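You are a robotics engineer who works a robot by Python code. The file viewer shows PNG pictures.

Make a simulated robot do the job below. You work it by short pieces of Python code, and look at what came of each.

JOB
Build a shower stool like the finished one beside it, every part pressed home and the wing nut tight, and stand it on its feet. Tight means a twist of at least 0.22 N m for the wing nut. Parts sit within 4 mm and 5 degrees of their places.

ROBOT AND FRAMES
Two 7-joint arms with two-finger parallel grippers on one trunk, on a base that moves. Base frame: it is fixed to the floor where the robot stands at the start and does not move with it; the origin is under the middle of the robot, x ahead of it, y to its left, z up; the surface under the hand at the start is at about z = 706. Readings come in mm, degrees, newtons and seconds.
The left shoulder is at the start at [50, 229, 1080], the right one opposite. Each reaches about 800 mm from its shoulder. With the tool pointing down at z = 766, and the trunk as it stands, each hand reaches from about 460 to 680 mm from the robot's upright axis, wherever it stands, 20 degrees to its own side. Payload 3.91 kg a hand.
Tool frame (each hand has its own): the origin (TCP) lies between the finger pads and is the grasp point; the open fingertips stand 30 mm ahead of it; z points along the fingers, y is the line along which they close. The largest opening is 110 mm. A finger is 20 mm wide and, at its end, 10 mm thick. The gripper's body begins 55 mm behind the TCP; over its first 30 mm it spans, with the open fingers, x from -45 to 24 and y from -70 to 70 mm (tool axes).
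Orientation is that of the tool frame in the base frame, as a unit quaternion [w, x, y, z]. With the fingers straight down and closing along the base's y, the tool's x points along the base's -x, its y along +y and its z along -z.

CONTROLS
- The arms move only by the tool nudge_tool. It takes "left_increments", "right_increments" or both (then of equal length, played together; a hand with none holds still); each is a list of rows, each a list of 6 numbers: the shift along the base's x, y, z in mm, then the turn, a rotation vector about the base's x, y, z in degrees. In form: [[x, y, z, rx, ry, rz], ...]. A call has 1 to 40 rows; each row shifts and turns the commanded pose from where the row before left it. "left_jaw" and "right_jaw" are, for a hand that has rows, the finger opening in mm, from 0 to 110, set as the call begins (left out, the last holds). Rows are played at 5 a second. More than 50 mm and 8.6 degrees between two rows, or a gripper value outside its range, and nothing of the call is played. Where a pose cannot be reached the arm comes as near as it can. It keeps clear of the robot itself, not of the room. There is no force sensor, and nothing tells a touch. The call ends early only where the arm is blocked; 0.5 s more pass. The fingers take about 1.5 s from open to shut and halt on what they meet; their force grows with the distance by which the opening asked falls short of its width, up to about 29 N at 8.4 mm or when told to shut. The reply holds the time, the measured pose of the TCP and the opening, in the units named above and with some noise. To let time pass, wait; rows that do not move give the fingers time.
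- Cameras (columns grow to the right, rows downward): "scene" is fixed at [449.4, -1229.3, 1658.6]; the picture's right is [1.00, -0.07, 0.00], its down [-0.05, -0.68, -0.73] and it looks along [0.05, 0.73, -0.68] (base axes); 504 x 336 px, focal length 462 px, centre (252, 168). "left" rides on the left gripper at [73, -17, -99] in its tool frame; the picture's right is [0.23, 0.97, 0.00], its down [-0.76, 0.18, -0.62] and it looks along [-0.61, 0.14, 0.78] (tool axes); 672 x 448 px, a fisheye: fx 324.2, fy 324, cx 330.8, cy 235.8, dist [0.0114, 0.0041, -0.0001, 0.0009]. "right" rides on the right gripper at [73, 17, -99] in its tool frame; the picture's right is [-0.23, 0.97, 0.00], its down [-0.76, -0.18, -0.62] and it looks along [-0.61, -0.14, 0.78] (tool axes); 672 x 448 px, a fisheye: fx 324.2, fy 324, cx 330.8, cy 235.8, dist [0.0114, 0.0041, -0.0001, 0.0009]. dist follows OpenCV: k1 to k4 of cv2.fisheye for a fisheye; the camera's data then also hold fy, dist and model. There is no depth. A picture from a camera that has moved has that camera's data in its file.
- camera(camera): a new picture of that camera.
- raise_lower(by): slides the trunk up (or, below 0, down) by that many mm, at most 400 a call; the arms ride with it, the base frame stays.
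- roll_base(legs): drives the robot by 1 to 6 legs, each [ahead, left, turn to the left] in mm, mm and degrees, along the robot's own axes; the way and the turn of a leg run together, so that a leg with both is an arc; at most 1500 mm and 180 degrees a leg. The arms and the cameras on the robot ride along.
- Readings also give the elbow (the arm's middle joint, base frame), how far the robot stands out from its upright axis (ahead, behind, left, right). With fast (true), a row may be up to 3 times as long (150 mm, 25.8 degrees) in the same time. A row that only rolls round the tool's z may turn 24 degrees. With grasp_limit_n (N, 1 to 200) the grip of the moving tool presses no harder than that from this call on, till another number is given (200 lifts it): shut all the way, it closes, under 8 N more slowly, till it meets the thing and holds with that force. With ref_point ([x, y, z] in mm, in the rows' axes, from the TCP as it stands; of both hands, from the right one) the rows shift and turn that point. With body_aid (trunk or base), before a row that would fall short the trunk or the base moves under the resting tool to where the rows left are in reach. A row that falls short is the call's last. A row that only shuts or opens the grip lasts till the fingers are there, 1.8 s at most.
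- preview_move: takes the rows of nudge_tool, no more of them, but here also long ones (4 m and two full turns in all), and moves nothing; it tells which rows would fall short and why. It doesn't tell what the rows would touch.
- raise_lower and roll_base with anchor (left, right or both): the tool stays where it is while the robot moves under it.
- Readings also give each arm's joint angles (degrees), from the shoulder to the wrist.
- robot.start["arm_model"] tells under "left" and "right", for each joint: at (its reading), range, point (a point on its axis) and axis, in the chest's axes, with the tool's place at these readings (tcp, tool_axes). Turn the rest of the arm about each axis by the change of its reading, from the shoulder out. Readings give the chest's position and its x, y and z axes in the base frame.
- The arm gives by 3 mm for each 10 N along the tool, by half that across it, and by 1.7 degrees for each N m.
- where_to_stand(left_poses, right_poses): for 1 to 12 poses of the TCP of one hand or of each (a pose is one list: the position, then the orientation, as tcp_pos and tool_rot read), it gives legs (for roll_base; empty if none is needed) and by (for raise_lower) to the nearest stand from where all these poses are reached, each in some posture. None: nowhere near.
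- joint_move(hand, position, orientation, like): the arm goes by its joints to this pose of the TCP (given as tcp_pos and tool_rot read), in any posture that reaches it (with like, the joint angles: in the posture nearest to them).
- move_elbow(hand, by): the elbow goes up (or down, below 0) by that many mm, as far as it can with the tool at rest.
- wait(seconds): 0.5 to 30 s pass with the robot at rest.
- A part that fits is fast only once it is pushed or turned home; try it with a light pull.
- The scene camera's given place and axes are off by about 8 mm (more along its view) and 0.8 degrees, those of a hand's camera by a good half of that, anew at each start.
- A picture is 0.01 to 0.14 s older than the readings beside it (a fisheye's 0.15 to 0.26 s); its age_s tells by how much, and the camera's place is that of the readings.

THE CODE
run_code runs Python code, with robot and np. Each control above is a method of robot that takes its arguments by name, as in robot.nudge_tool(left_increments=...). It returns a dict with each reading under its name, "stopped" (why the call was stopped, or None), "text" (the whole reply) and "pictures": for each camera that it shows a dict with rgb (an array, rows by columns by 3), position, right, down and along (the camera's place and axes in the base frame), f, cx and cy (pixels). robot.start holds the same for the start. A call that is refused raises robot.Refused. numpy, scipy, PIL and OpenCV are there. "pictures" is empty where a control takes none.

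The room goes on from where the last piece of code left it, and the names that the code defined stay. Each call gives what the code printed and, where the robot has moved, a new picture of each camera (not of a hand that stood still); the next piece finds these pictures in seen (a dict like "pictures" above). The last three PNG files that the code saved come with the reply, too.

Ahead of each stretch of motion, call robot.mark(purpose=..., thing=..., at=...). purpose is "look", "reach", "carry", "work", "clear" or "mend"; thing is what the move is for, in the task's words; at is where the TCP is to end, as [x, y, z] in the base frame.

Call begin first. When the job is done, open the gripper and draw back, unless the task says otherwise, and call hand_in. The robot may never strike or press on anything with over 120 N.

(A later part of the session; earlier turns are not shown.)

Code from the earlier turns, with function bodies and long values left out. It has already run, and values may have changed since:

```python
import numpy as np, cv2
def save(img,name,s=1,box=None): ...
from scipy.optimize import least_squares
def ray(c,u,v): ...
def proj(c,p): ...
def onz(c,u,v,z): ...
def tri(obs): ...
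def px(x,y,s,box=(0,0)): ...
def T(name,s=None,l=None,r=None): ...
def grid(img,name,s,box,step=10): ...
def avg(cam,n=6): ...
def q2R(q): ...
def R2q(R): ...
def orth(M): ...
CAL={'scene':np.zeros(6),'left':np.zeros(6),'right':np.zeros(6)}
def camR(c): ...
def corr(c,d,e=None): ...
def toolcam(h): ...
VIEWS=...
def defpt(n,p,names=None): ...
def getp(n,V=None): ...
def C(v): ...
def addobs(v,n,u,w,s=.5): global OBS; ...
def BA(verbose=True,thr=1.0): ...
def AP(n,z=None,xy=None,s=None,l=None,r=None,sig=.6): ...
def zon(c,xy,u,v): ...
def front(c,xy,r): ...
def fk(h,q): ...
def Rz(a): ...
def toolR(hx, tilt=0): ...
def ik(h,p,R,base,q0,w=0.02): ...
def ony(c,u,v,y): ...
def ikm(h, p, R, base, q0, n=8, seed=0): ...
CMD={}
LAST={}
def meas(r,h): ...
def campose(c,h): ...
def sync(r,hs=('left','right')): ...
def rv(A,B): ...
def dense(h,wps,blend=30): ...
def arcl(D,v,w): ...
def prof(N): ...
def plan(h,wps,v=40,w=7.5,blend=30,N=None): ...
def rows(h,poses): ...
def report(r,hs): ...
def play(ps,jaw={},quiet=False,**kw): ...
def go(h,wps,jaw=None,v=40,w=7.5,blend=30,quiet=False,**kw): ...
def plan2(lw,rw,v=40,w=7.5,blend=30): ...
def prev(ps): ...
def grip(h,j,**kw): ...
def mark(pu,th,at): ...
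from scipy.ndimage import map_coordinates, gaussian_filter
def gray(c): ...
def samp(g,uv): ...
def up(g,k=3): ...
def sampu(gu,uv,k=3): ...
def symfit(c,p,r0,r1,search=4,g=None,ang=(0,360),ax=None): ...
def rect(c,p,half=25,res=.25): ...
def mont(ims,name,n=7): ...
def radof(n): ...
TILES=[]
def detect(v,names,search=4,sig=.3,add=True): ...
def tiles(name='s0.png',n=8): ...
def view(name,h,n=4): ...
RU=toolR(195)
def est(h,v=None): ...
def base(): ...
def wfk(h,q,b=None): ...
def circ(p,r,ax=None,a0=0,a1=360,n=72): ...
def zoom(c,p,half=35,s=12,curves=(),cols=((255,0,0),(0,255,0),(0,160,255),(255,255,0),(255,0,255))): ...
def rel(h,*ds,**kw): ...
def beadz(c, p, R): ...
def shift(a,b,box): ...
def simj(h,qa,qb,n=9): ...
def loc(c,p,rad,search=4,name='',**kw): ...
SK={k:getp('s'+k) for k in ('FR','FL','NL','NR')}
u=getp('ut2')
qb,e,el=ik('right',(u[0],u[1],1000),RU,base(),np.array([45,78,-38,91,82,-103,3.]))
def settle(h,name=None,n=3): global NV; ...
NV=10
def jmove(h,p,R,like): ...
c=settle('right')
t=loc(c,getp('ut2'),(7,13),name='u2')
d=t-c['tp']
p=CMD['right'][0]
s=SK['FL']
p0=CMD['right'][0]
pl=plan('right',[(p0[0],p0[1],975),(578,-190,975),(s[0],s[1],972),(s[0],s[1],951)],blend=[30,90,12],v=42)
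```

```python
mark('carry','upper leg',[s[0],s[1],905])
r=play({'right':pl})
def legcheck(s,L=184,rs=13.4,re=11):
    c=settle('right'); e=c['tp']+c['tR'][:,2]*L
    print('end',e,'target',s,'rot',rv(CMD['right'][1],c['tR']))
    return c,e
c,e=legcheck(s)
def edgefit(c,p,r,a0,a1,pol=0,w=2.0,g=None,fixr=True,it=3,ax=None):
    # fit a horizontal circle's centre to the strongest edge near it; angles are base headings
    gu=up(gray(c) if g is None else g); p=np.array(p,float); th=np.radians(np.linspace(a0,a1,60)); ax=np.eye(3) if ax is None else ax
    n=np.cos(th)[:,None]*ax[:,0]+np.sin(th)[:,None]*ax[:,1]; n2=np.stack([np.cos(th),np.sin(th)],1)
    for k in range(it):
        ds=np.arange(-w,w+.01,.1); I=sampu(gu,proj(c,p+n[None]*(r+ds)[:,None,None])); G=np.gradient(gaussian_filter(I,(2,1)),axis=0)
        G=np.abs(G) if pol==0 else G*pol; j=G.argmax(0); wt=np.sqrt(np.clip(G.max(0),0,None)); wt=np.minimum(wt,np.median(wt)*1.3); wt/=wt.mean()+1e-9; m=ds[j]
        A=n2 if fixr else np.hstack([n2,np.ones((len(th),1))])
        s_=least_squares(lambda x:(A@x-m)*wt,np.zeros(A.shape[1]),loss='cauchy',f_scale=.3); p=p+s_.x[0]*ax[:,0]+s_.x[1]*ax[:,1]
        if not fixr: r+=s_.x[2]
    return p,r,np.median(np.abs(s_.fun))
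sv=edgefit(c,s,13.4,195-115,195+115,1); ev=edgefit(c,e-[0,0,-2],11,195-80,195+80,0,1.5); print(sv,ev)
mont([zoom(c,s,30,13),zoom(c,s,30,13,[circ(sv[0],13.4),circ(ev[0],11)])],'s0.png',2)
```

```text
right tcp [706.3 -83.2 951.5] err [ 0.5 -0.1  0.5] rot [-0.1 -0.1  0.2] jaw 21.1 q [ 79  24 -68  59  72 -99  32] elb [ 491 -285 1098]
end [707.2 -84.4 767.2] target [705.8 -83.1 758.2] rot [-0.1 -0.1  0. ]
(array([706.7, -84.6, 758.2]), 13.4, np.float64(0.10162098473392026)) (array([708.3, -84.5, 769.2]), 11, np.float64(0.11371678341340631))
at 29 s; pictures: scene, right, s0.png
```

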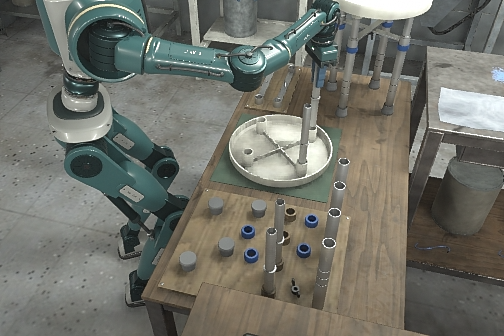

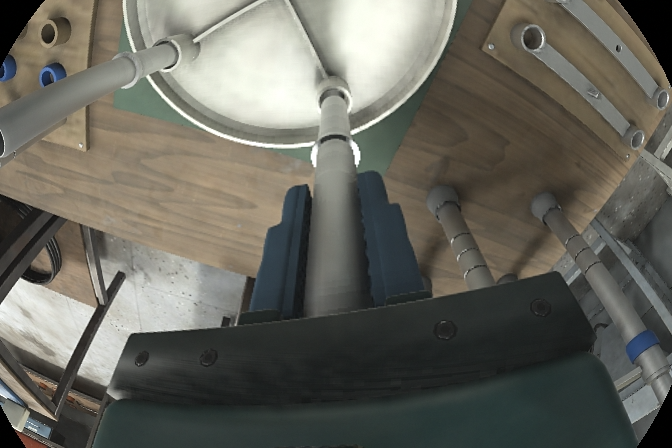

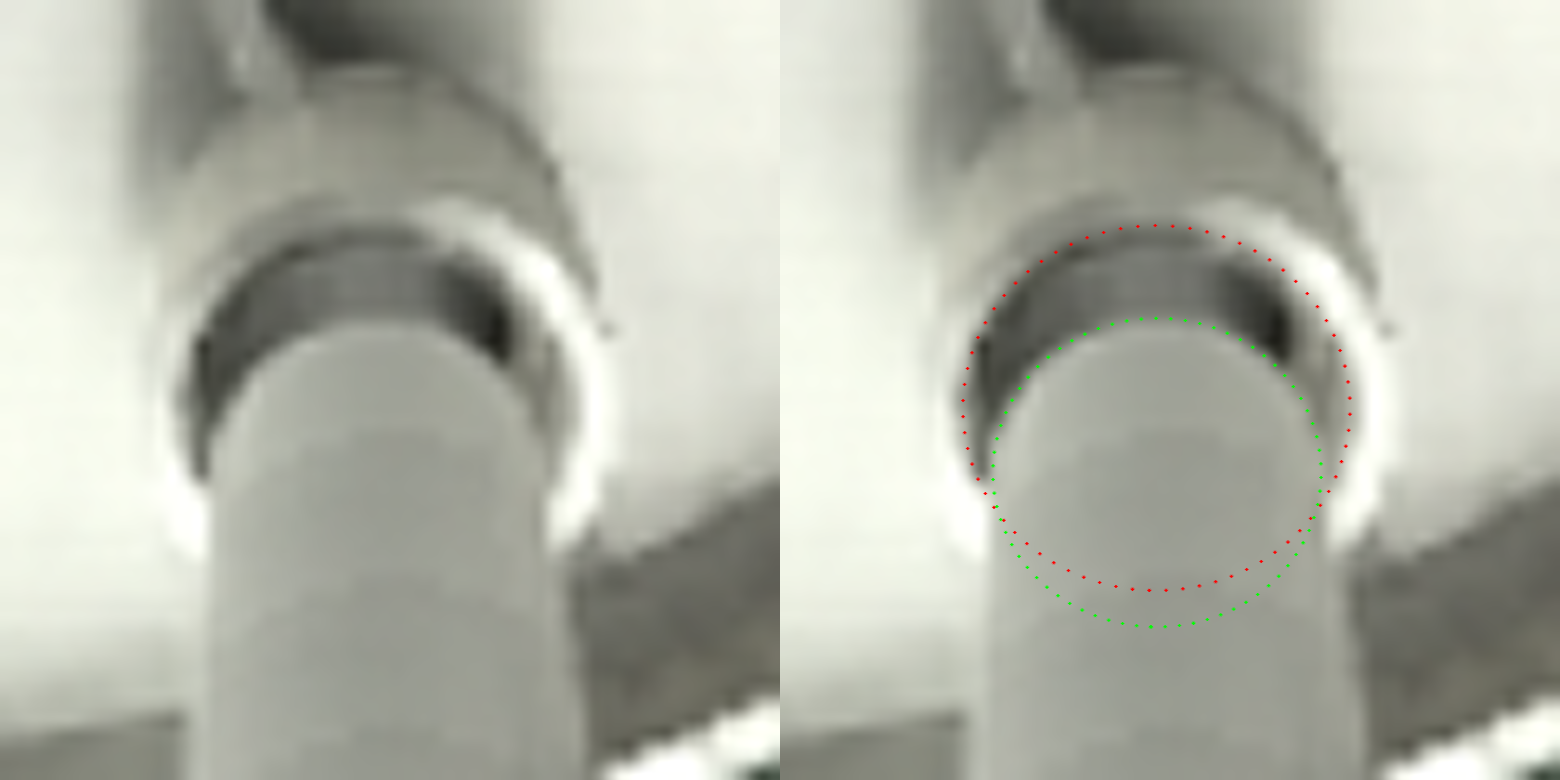

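```python
def pressleg(d,zpress=893,zpull=910):
    p=CMD['right'][0]+[d[0],d[1],0]; R=CMD['right'][1]
    zs=[p[2]-3,p[2]-10]+list(np.linspace(p[2]-20,912,3))+list(np.linspace(906,zpress,4))
    r=play({'right':[(np.array([p[0],p[1],z]),R) for z in zs]})
    return r
def pull(z,boxes,h='right'):
    a=settle(h); p=CMD[h][0]; r=go(h,[(p[0],p[1],z)],v=7); b=settle(h)
    print('z',a['tp'][2].round(1),'->',b['tp'][2].round(1),{n:shift(a,b,bx) for n,bx in boxes.items()}); return a,b
mark('work','upper leg',[s[0],s[1],905])
r=pressleg((-1,0))
if LAST['right_tcp_pos'][2]<908:
    a,b=pull(910,{'socket':(312,80,360,105),'bead':(305,128,365,165),'brace':(500,30,560,80)})
```

```text
right tcp [706.2 -84.4 904.1] err [ 1.4 -1.3 11.1] rot [-0.1 -0.2 -0.1] jaw 21.1 q [ 74  24 -68  58  70 -95  31] elb [ 487 -287 1074]
right tcp [705.8 -83.2 907.2] err [ 1.  -0.1 -2.8] rot [ 0.1 -0.6  0.3] jaw 21.1 q [ 74  24 -68  60  70 -95  32] elb [ 485 -290 1078]
z 903.8 -> 906.9 {'socket': (0.13, -0.1), 'bead': (0.08, -0.0), 'brace': (-2.66, -0.37)}
at 34 s; pictures: scene, right
```

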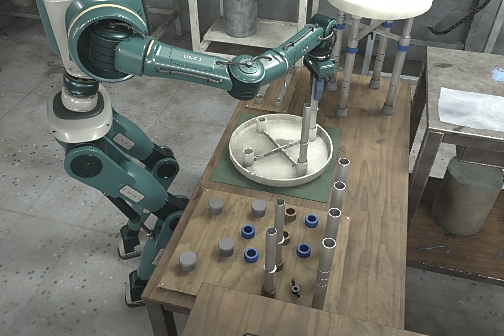

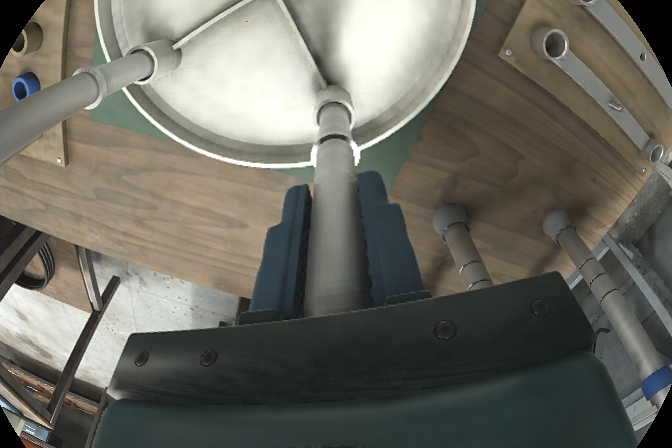

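```python
def release(h,jaw,wps,hold=2,**kw):
    return play({h:[CMD[h]]*hold+plan(h,wps,**kw)},{h:jaw})
r=rel('right',(0,0,-6.5),v=7,quiet=True)
u=getp('ut3'); p=CMD['right'][0]
mark('reach','upper leg',[u[0],u[1],890])
r=release('right',46,[(p[0],p[1],1015),(u[0],u[1],1015),(u[0],u[1],990)],v=44,blend=[25,25])
c=settle('right'); t=loc(c,getp('ut3'),(7,13),name='u3'); TILES.clear(); print(c['tp'])
```

```text
right tcp [ 547.3 -564.7  989.6] err [-1.1  0.5 -0.4] rot [ 0.  -0.2  0.3] jaw 45.9 q [ 65  98 -63  85  93 -92 -12] elb [ 247 -564 1165]
u3 [ 549.1 -565.9  938.2] d [ 0.8 -0.8  0. ] (np.float64(8.8), np.float64(10.0)) 1166
[ 547.8 -565.1  990.7]
at 39 s; pictures: scene, right
```

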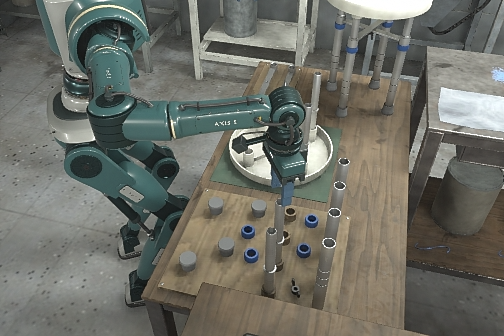

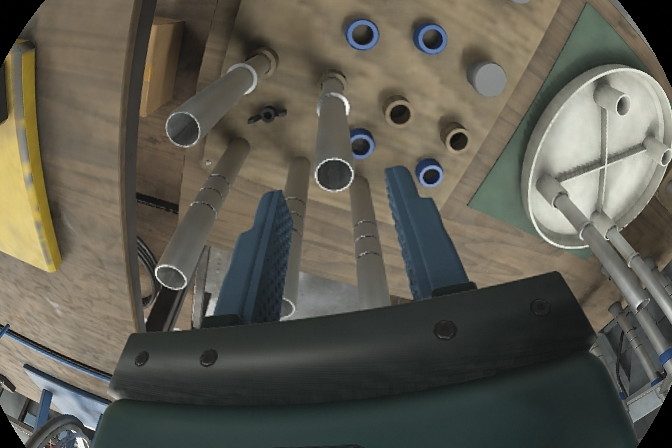

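```python
cU3=c
detect(c['name'],['ut3','ut4','lt4','c1','c2','c3','f2'],search=3); TILES.clear()
d=t-c['tp']; p=CMD['right'][0]
r=go('right',[(p[0]+d[0],p[1]+d[1],890)],v=32); r=grip('right',0)
cU3b=settle('right')
s=SK['NL']; p0=CMD['right'][0]
pl=plan('right',[(p0[0],p0[1],975),(s[0],s[1],975),(s[0],s[1],951)],blend=[30,15],v=44); prev({'right':pl}); print(len(pl))
nut=np.array([584,-640,720.])
mont([zoom(cU3,nut,30,13),zoom(cU3b,nut,30,13)],'s0.png',2)
```

```text
right tcp [ 549.1 -566.4  888.9] err [-0.6 -0.4 -1.1] rot [ 0.  -0.2  0.3] jaw 45.9 q [ 57  96 -74  84  95 -74 -13] elb [ 258 -560 1160]
right tcp [ 549.2 -566.2  889.2] err [-0.5 -0.2 -0.8] rot [ 0.1 -0.2  0.3] jaw 21.0 q [ 57  96 -74  84  95 -74 -13] elb [ 258 -560 1160]
every row is in reach
17
at 42 s; pictures: scene, right, s0.png
```

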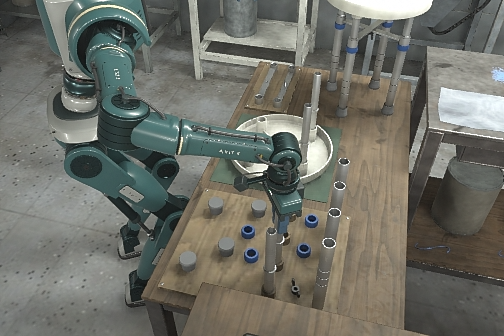

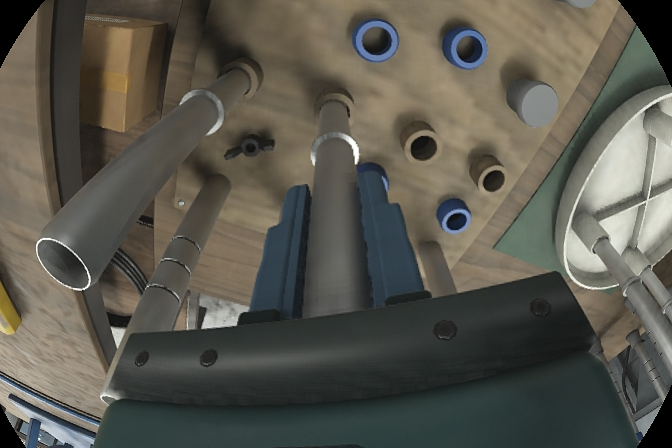

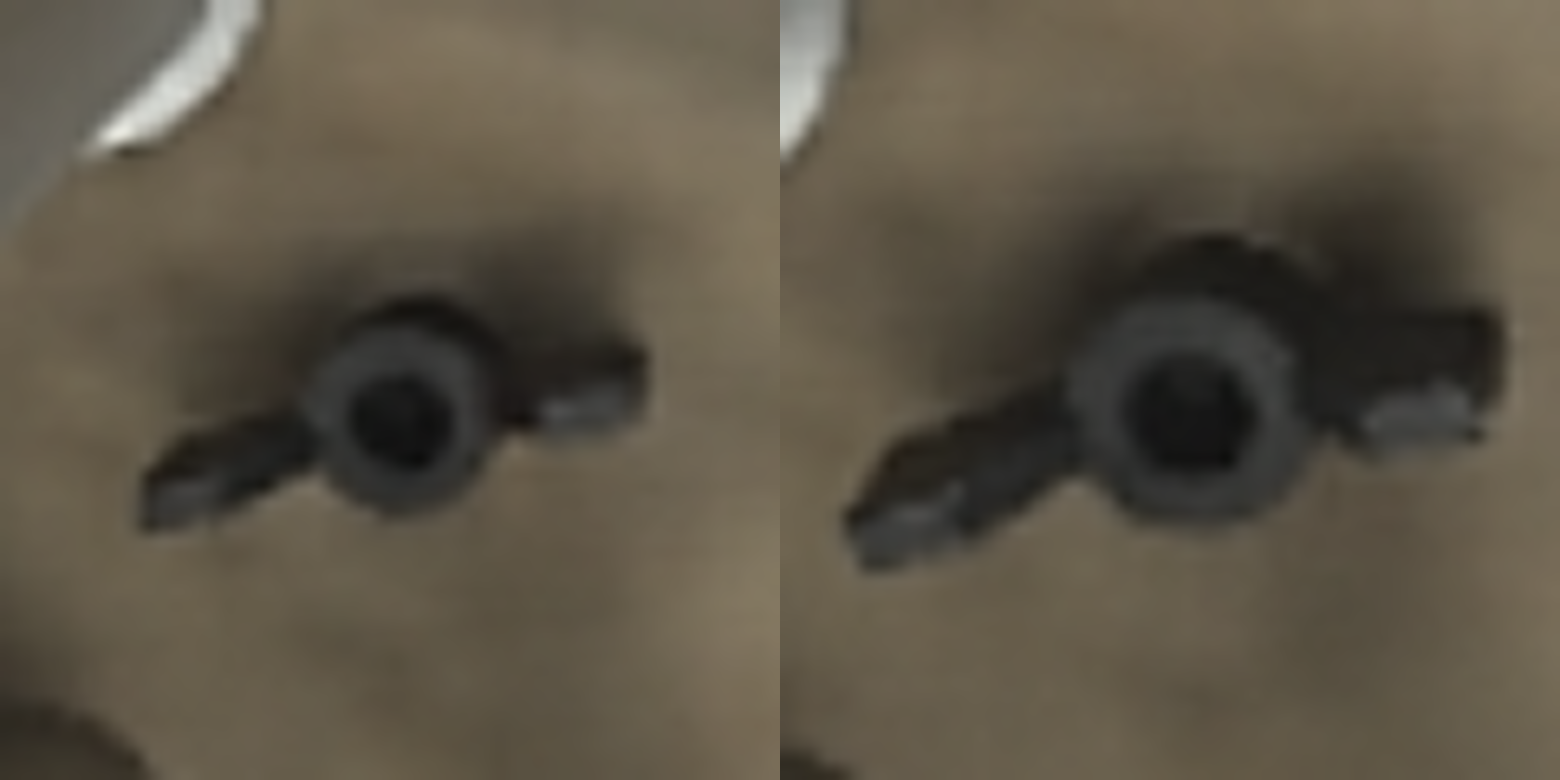

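```python
mark('carry','upper leg',[s[0],s[1],905])
r=play({'right':pl})
c,e=legcheck(s)
sv=edgefit(c,s,13.4,195-115,195+115,1); ev=edgefit(c,e-[0,0,-2],11,195-80,195+80,0,1.5); print(sv,ev)
mont([zoom(c,s,30,13),zoom(c,s,30,13,[circ(sv[0],13.4),circ(ev[0],11)])],'s0.png',2)
```

```text
right tcp [552.5 -30.5 951.7] err [2.  0.9 0.7] rot [ 0.  -0.2  0.3] jaw 21.0 q [ 79  30 -77  98  82 -99  66] elb [ 485 -322 1099]
end [552.2 -31.1 767.4] target [550.5 -31.4 758.2] rot [ 0.1 -0.2  0.4]
(array([550.6, -31.8, 758.2]), 13.4, np.float64(0.26189794959746415)) (array([551.7, -31.7, 769.4]), 11, np.float64(0.11106019324334472))
at 47 s; pictures: scene, right, s0.png
```

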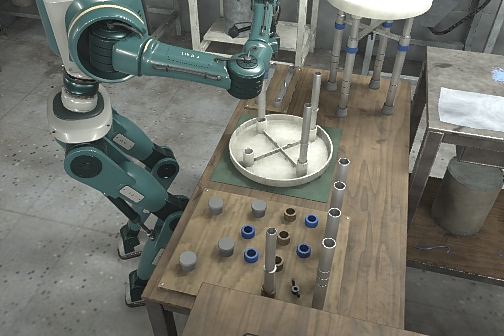

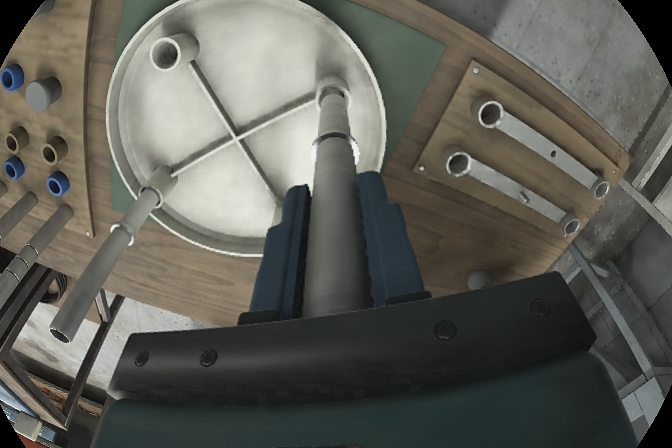

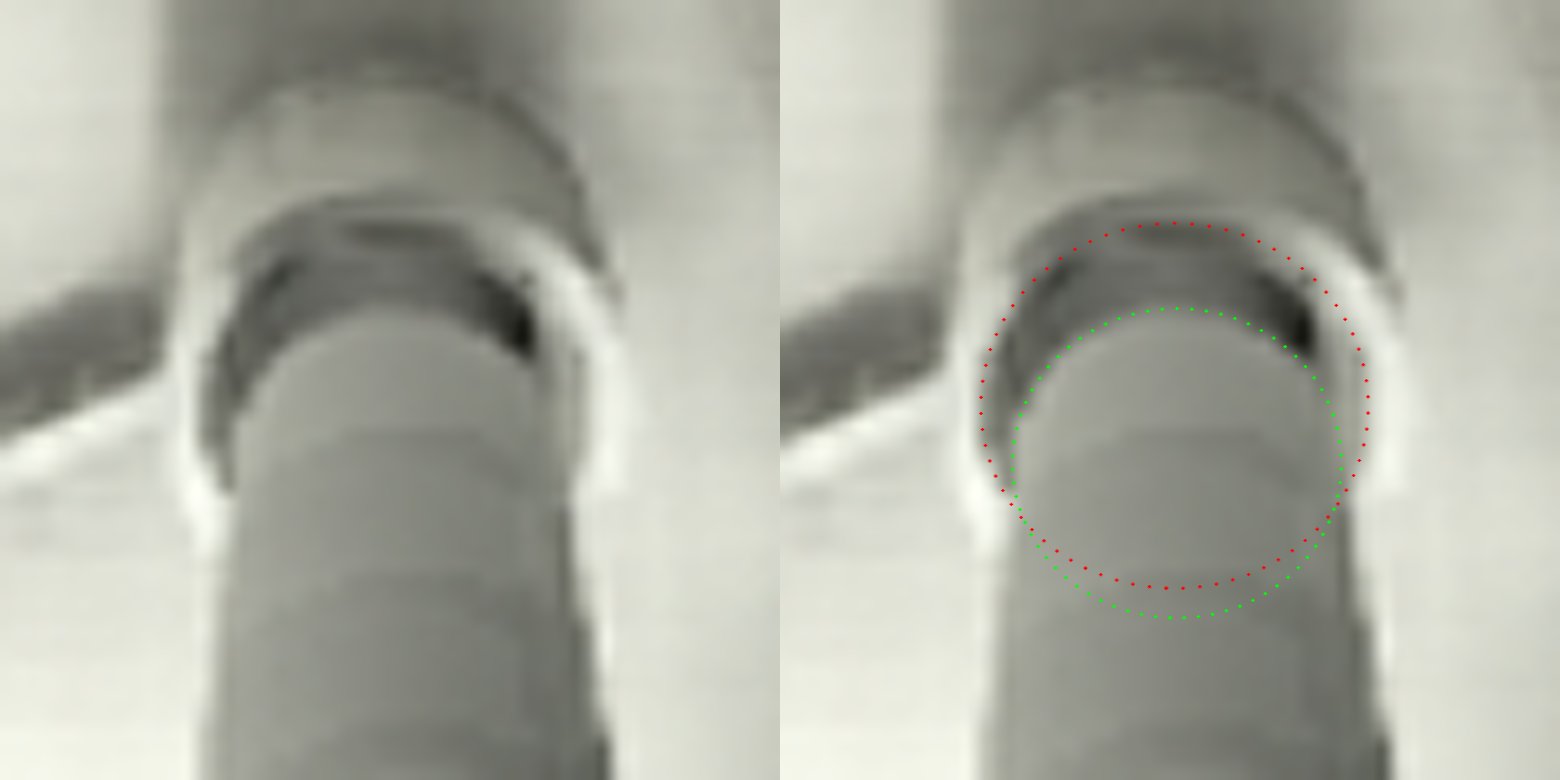

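```python
cNL=c
mark('work','upper leg',[s[0],s[1],905])
r=pressleg((-1.1,0),892.5)
if LAST['right_tcp_pos'][2]<908:
    a,b=pull(910,{'socket':(312,80,360,105),'bead':(305,128,365,165),'brace':(480,80,540,130)})
```

```text
right tcp [552.3 -30.  906. ] err [ 2.9  1.4 13.5] rot [ 0.2 -0.3  0.2] jaw 21.0 q [ 75  30 -80  97  77 -93  65] elb [ 480 -320 1080]
right tcp [551.2 -33.4 908.2] err [ 1.8 -2.  -1.8] rot [0.4 0.2 0.6] jaw 21.0 q [ 75  31 -80  98  78 -94  65] elb [ 483 -325 1078]
z 904.8 -> 907.7 {'socket': (0.09, 0.07), 'bead': (0.18, 0.14), 'brace': (-2.58, 2.29)}
at 51 s; pictures: scene, right
```

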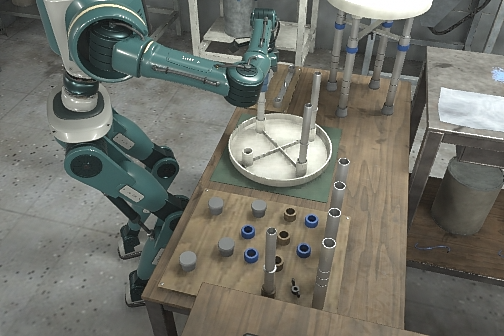

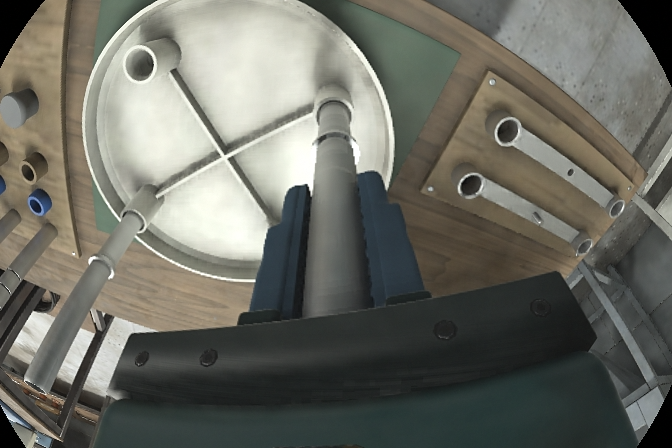

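```python
r=rel('right',(0,0,-6),v=7,quiet=True)
u=getp('ut4'); p=CMD['right'][0]
mark('reach','upper leg',[u[0],u[1],890])
r=release('right',46,[(p[0],p[1],1010),(u[0],u[1],1010),(u[0],u[1],988)],v=44,blend=[22,22])
c=settle('right'); t=loc(c,getp('ut4'),(7,13),name='u4'); TILES.clear(); print(c['tp']); cU4=c
```

```text
right tcp [ 522.5 -644.6  988.7] err [ 0.1 -1.5  0.7] rot [ 0.1 -0.2  0.2] jaw 46.4 q [ 79 100 -77  73  91 -93 -27] elb [ 230 -564 1162]
u4 [ 522.  -642.5  938.2] d [-0.4  0.6  0. ] (np.float64(8.8), np.float64(10.0)) 1058
[ 522.1 -643.5  989.1]
at 57 s; pictures: scene, right
```

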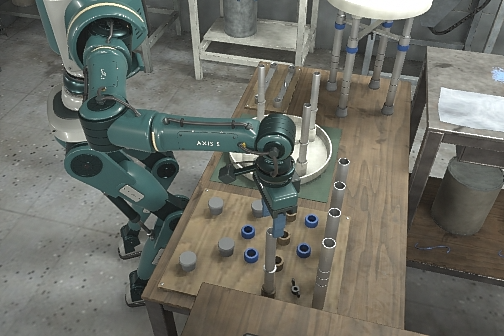

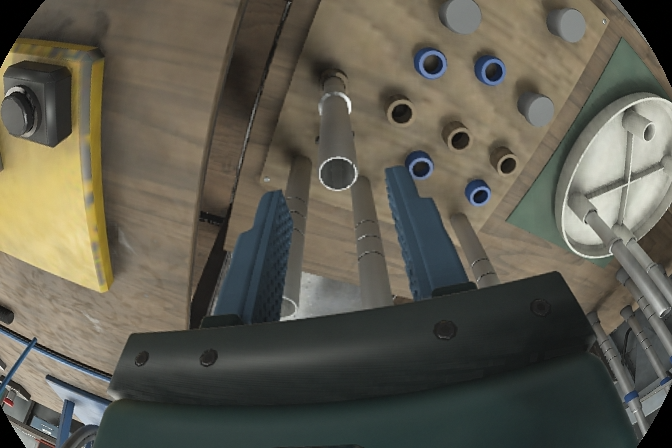

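```python
detect(c['name'],['ut4','c1','c2','c3','f2','f3','f1'],search=3); TILES.clear()
d=t-c['tp']; p=CMD['right'][0]
r=go('right',[(p[0]+d[0],p[1]+d[1],890)],v=32); r=grip('right',0)
s=SK['NR']; p0=CMD['right'][0]
pl=plan('right',[(p0[0],p0[1],975),(s[0],s[1],975),(s[0],s[1],951)],blend=[30,15],v=44)
tx=robot.preview_move(right_increments=rows('right',pl))['text']; print(tx)
if tx.startswith('every') and 19<LAST['right_gripper_width']<23:
    mark('carry','upper leg',[s[0],s[1],905])
    r=play({'right':pl})
    c,e=legcheck(s)
    sv=edgefit(c,s,13.4,195-115,195+115,1,3); ev=edgefit(c,e-[0,0,-2],11,195-80,195+80,0,1.5); print(sv,ev)
    mont([zoom(c,s,30,13),zoom(c,s,30,13,[circ(sv[0],13.4),circ(ev[0],11)])],'s0.png',2)
```

```text
right tcp [ 521.9 -643.2  889.9] err [-0.3 -1.  -0.1] rot [ 0.  -0.1  0.2] jaw 46.4 q [ 72  99 -90  73  98 -74 -27] elb [ 242 -567 1156]
right tcp [ 522.  -643.4  889.5] err [-0.2 -1.2 -0.5] rot [ 0.  -0.1  0.2] jaw 21.2 q [ 72  99 -90  73  98 -74 -27] elb [ 242 -567 1156]
every row is in reach
right tcp [ 498.2 -186.9  949.8] err [-0.4 -0.4 -1.2] rot [ 0.1 -0.2  0.2] jaw 21.2 q [ 76  62 -76 124  85 -95  61] elb [ 408 -474 1117]
end [ 500.1 -186.9  765.4] target [ 498.6 -186.5  758.2] rot [ 0.  -0.3  0.3]
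(array([ 500.8, -187.4,  758.2]), 13.4, np.float64(0.296715072151724)) (array([ 500.8, -187.5,  767.4]), 11, np.float64(0.14027864201764134))
at 63 s; pictures: scene, right, s0.png
```

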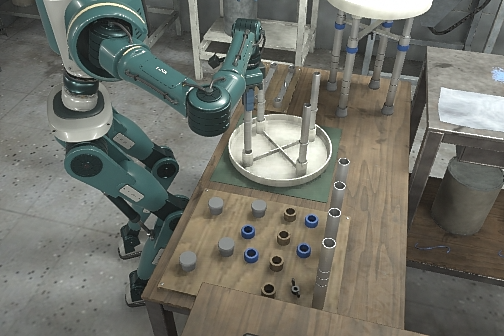

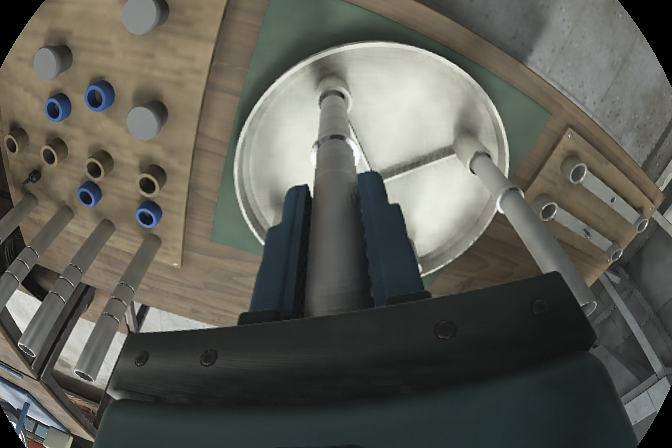

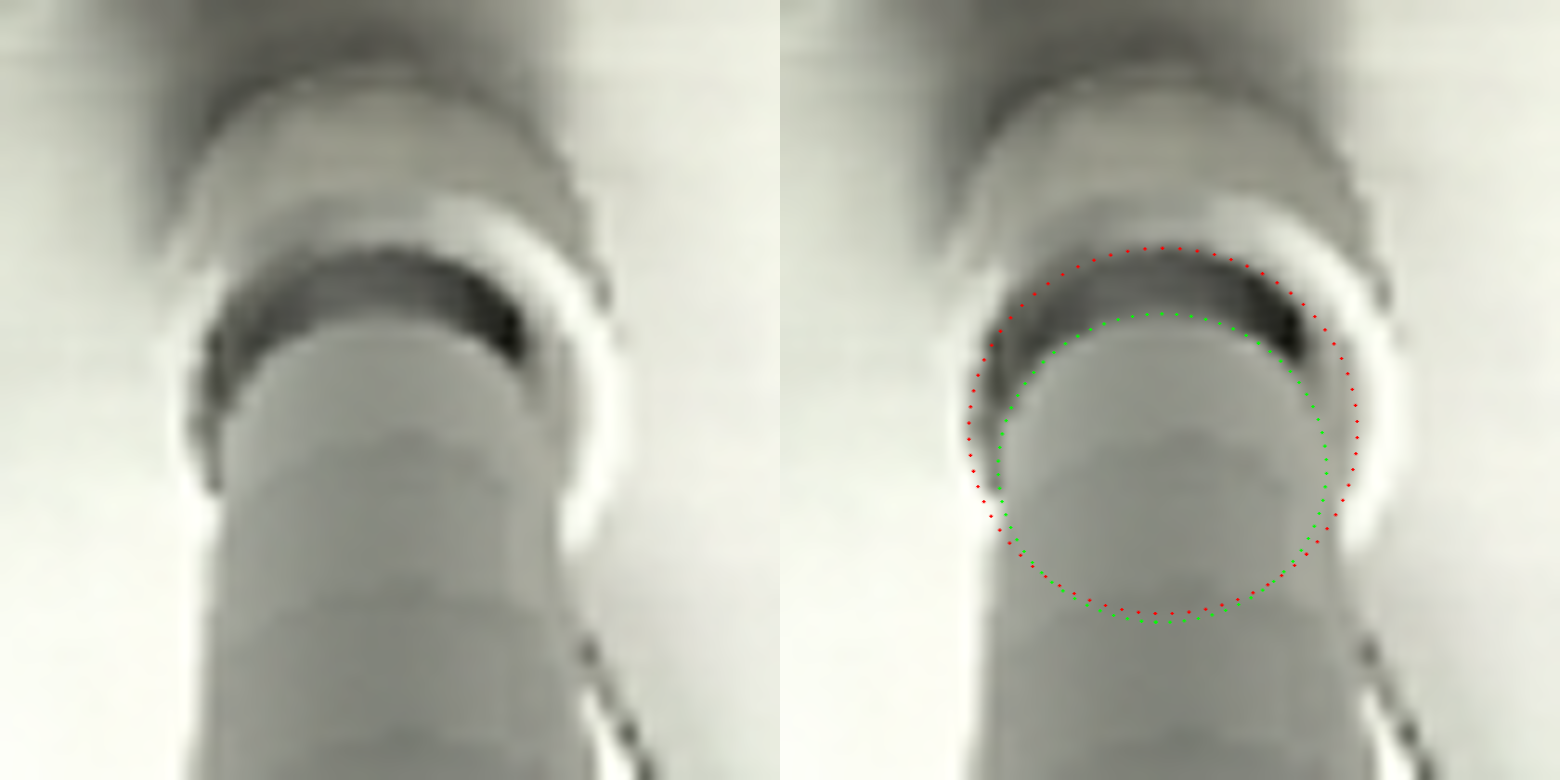

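```python
mark('work','upper leg',[s[0],s[1],905])
r=pressleg((-.2,0),893)
if LAST['right_tcp_pos'][2]<908:
    a,b=pull(911,{'socket':(312,80,360,105),'bead':(305,128,365,165),'collar':(110,190,160,240)})
```

```text
right tcp [ 498.3 -185.9  905.6] err [-0.1  0.6 12.6] rot [ 0.  -0.3  0.2] jaw 21.2 q [ 73  62 -81 123  80 -89  60] elb [ 408 -472 1102]
right tcp [ 499.1 -186.5  908.8] err [ 0.7  0.  -2.2] rot [-0.2  0.6  0.3] jaw 21.2 q [ 73  62 -80 123  81 -90  60] elb [ 406 -471 1104]
z 903.8 -> 908.5 {'socket': (-0.04, -0.09), 'bead': (0.05, -0.04), 'collar': (2.25, -1.82)}
at 67 s; pictures: scene, right
```

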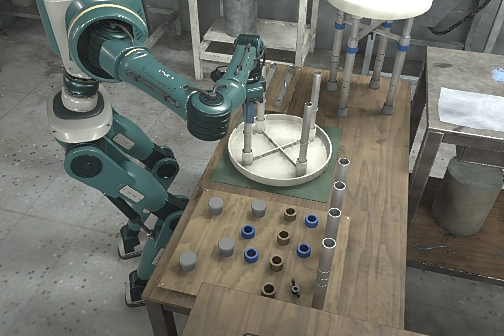

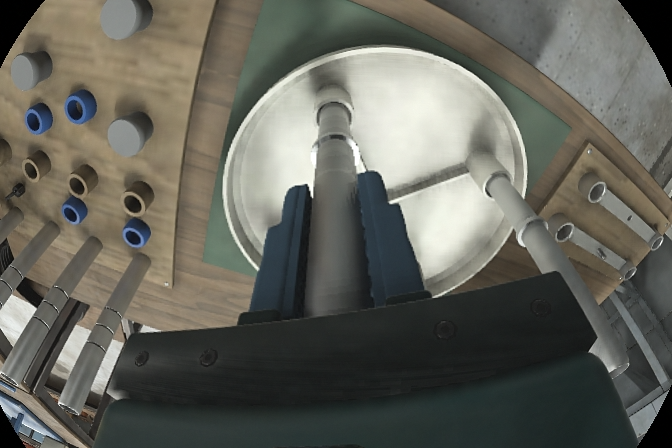

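```python
def fakecam(h,p,R):
    c=toolcam(h); c.update(position=np.array(p)+R@c['position'],right=R@c['right'],down=R@c['down'],along=R@c['along']); return corr(c,CAL[h])
LT={k:np.array([v[0],v[1],952.5]) for k,v in SK.items()}
B2=(77,-52,-5,1150)
for p,hx,tl in (((520,-390,1060),225,-20),((500,-380,1080),215,-15),((520,-380,1080),200,-10),((480,-370,1060),220,-25)):
    R=toolR(hx,tl); c=fakecam('right',p,R); print(p,hx,tl,c['position'],{k:np.round(proj(c,v)) for k,v in LT.items()},np.round(proj(c,[602,-135,850])))
    print(ikm('right',p,R,B2,np.array([60,60,-60,100,80,-90,30.]),2))
ql=np.array(LAST['left_joint angles'])
for p,hx in (((657,222,900),70),((657,222,745),70),((592,248,745),71),((602,-135,1000),116.6),((602,-135,855),116.6),((602,-135,1000),26.5),((602,-135,855),26.5)):
    print(p,hx,ikm('left',p,toolR(hx),B2,ql,2))
```

```text
(520, -390, 1060) 225 -20 [ 435.  -453.6 1125.6] {'FR': array([376., 244.]), 'FL': array([433., 283.]), 'NL': array([537., 241.]), 'NR': array([519., 178.])} [446. 178.]
(array([ 84.6,  66.4, -66.9, 104. ,  96.6, -88.5, -11.8]), np.float64(0.0), 26, array([ 223.2, -572.5, 1144.5]))
(500, -380, 1080) 215 -15 [ 410.3 -424.4 1154.5] {'FR': array([390., 247.]), 'FL': array([460., 284.]), 'NL': array([558., 230.]), 'NR': array([517., 165.])} [459. 178.]
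(array([102.5,  66.4, -84. , 108. ,  99.6, -89.9,   3.1]), np.float64(0.0), 25, array([ 220.6, -571.7, 1182.7]))
(520, -380, 1080) 200 -10 [ 428.3 -397.3 1162.9] {'FR': array([447., 237.]), 'FL': array([530., 269.]), 'NL': array([622., 188.]), 'NR': array([559., 119.])} [507. 155.]
(array([ 98.9,  59.9, -79.9, 102.3,  95.2, -96.8,  18.4]), np.float64(0.0), 18, array([ 253.5, -556.7, 1179.9]))
(480, -370, 1060) 220 -25 [ 385.8 -429.4 1116.2] {'FR': array([354., 236.]), 'FL': array([422., 265.]), 'NL': array([523., 223.]), 'NR': array([488., 169.])} [427. 163.]
(array([ 78.2,  73.7, -60.2, 117.6,  96.2, -82.8,  -1.1]), np.float64(0.0), 26, array([ 184.2, -585.1, 1138.4]))
(657, 222, 900) 70 (array([ 86.8,  45.9, -96. ,  72.3,  90.4, -81.4, -78.5]), np.float64(0.0), 34, array([ 393.6,  359.7, 1134.9]))
(657, 222, 745) 70 (array([ 63.5,  37.5, -82.8,  56.6,  77.2, -71. , -85. ]), np.float64(0.0), 44, array([ 393.1,  323.6, 1037.1]))
(592, 248, 745) 71 (array([ 58.9,  51.2, -82.3,  77.7,  74.2, -69.8, -76. ]), np.float64(0.0), 45, array([ 347.1,  384.1, 1044. ]))
(602, -135, 1000) 116.6 (array([ 100.3,   -0.3, -100. ,   59.1,  104. ,  -86.8,   -0.3]), np.float64(0.0), 23, array([ 449.2,  123.6, 1202. ]))
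(602, -135, 855) 116.6 (array([ 80.3,  -1.4, -95.1,  55.3,  84.7, -80.6,  -0.9]), np.float64(0.0), 22, array([ 447.9,  118. , 1096.1]))
(602, -135, 1000) 26.5 (array([ 99.6,  -0.2, -98.7,  59.1, 102.7, -87.5, -90.2]), np.float64(0.0), 23, array([ 449.8,  124.1, 1198.6]))
(602, -135, 855) 26.5 (array([ 80.3,  -1.4, -95.1,  55.3,  84.7, -80.5, -91. ]), np.float64(0.0), 22, array([ 447.9,  118. , 1096.2]))
at 67 s; pictures: none, as the robot has not moved
```

```python
r=rel('right',(0,0,-6.5),v=7,quiet=True)
p=CMD['right'][0]
mark('clear','upper leg',[575,-241,1080])
pl=[CMD['right']]*2+plan('right',[((p[0],p[1],1010),RU),((575,-241,1080),toolR(242,-25))],v=40,blend=25)
tx=robot.preview_move(right_increments=rows('right',pl))['text']; print(tx)
r=play({'right':pl},{'right':70})
mark('reach','brace with stud',[657,222,745])
r=robot.roll_base(legs=[[0,0,-20]]); sync(r); print(r['text'])
cr=settle('right'); cl=settle('left')
```

```text
every row is in reach
right tcp [ 575.4 -242.2 1080.5] err [ 0.4 -1.2  0.5] rot [0.3 0.1 0.1] jaw 69.8 q [ 83  77 -62 112 101 -86 -10] elb [ 351 -521 1146]
time_s: 73.2
left_tcp_pos: [657.1, 217.9, 1001.0]
left_tool_rot: [0.0, 0.82, 0.572, -0.001]
left_gripper_width: 50.5
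left_joint angles: [88.7, 45.6, -79.3, 73.2, 86.3, -99.1, -78.0]
left_elbow: [394.1, 360.4, 1145.3]
right_tcp_pos: [478.0, -401.5, 1080.1]
right_tool_rot: [0.202, -0.348, 0.912, 0.079]
right_gripper_width: 69.8
right_joint angles: [83.0, 76.5, -61.9, 112.4, 101.3, -85.5, -9.6]
right_elbow: [170.2, -585.1, 1148.2]
trunk travel left (down, up): [-368.0, 135.0]
robot x, y, heading: [76.6, -51.2, -5.0]
stands out: [614.0, 295.0, 502.0, 592.0]
chest position: [77.5, -50.1, 1147.9]
chest axes: [[0.9961, -0.0884, 0.0], [0.0884, 0.9961, -0.0004], [0.0001, 0.0004, 1.0]]
at 74 s; pictures: scene, right, left
```

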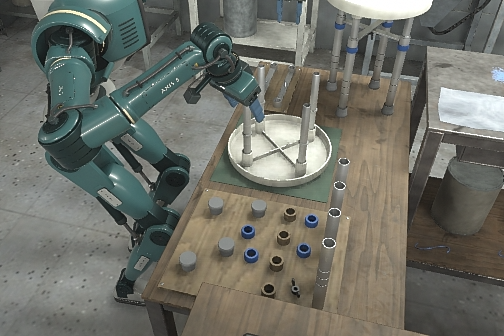

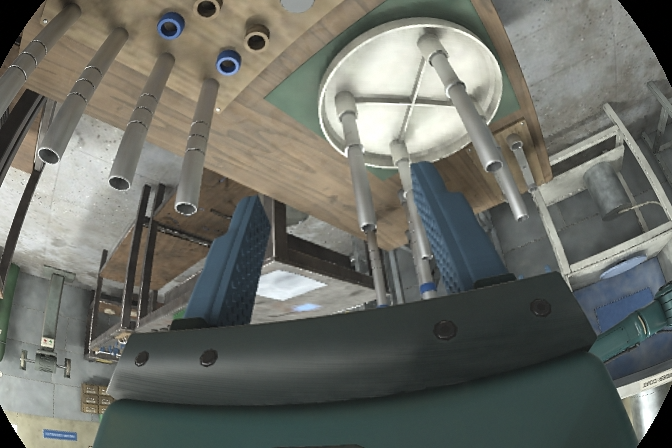

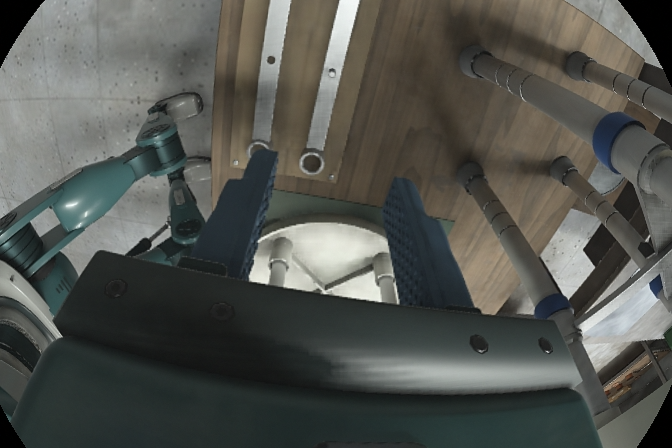

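```python
cLB=cl; cRo=cr
save(cl['rgb'],'s0.png',7,(500,90,672,370))
# oblique views of the loose braces
def pers(c,p,f=1500,W=800,H=500):
    o=c['position']; z=np.array(p,float)-o; z/=np.linalg.norm(z); x=np.cross(z,[0,0,1.]); x/=np.linalg.norm(x); y=np.cross(z,x)
    U,V=np.meshgrid(np.arange(W)-W/2,np.arange(H)-H/2); D=z+U[...,None]/f*x+V[...,None]/f*y
    uv=proj(c,o+D*300).astype(np.float32); return cv2.remap(c['rgb'],uv[...,0],uv[...,1],cv2.INTER_CUBIC)
mont([pers(C('R11'),[630,200,720],2000),pers(cNL,[630,200,720],2400),pers(C('L1'),[630,230,720],1500),pers(C('L2'),[630,240,720],1200)],'s1.png',2)
print([ (k,VIEWS[k][1]['position']) for k in VIEWS])
```

```text
[('S0', array([  449.4, -1229.3,  1658.6])), ('L0', array([ 341.3,  -68.1, 1061.4])), ('R0', array([ 274.1, -377.6, 1078.4])), ('Lt', array([ 72.7, -17. , -98.7])), ('Rt', array([ 72.7,  17. , -98.7])), ('R1', array([ 440.1, -342.5, 1148. ])), ('L1', array([ 422.4,  -27.1, 1131.8])), ('R2', array([ 525. , -412.7, 1088.2])), ('L2', array([ 512. ,  476.3, 1099.4])), ('R3', array([ 525.5, -414.1,  989.4])), ('R4', array([ 579.2, -240.5, 1047. ])), ('R5', array([ 579.2, -239.7, 1003.1])), ('R6', array([ 577.3, -239.3, 1005. ])), ('R7', array([ 579.4, -241.3, 1114.9])), ('R7b', array([ 579.5, -241.2, 1115. ])), ('R11', array([ 499.8, -490.2, 1098.2])), ('R12', array([ 632.3,  -86.2, 1049.8])), ('R13', array([ 631.3,  -87.4, 1002.1])), ('R14', array([ 629.4,  -86. , 1004.9])), ('R15', array([ 472.8, -568.1, 1089.1])), ('R16', array([ 473.4, -569.2,  987. ])), ('R17', array([ 476.4,  -34.4, 1049.8])), ('R18', array([ 474.9,  -33.2, 1003. ])), ('R19', array([ 475.3,  -35.4, 1006.4])), ('R20', array([ 447.1, -646.4, 1087.5])), ('R21', array([ 423.8, -189.8, 1047.7])), ('R22', array([ 422. , -187.7, 1002.1])), ('R23',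 array([ 425. , -189.7, 1007.7])), ('R24', array([ 385.6, -462.2, 1137.5])), ('L25', array([ 666.1,  292.6, 1100. ]))]
at 74 s; pictures: s0.png, s1.png
```

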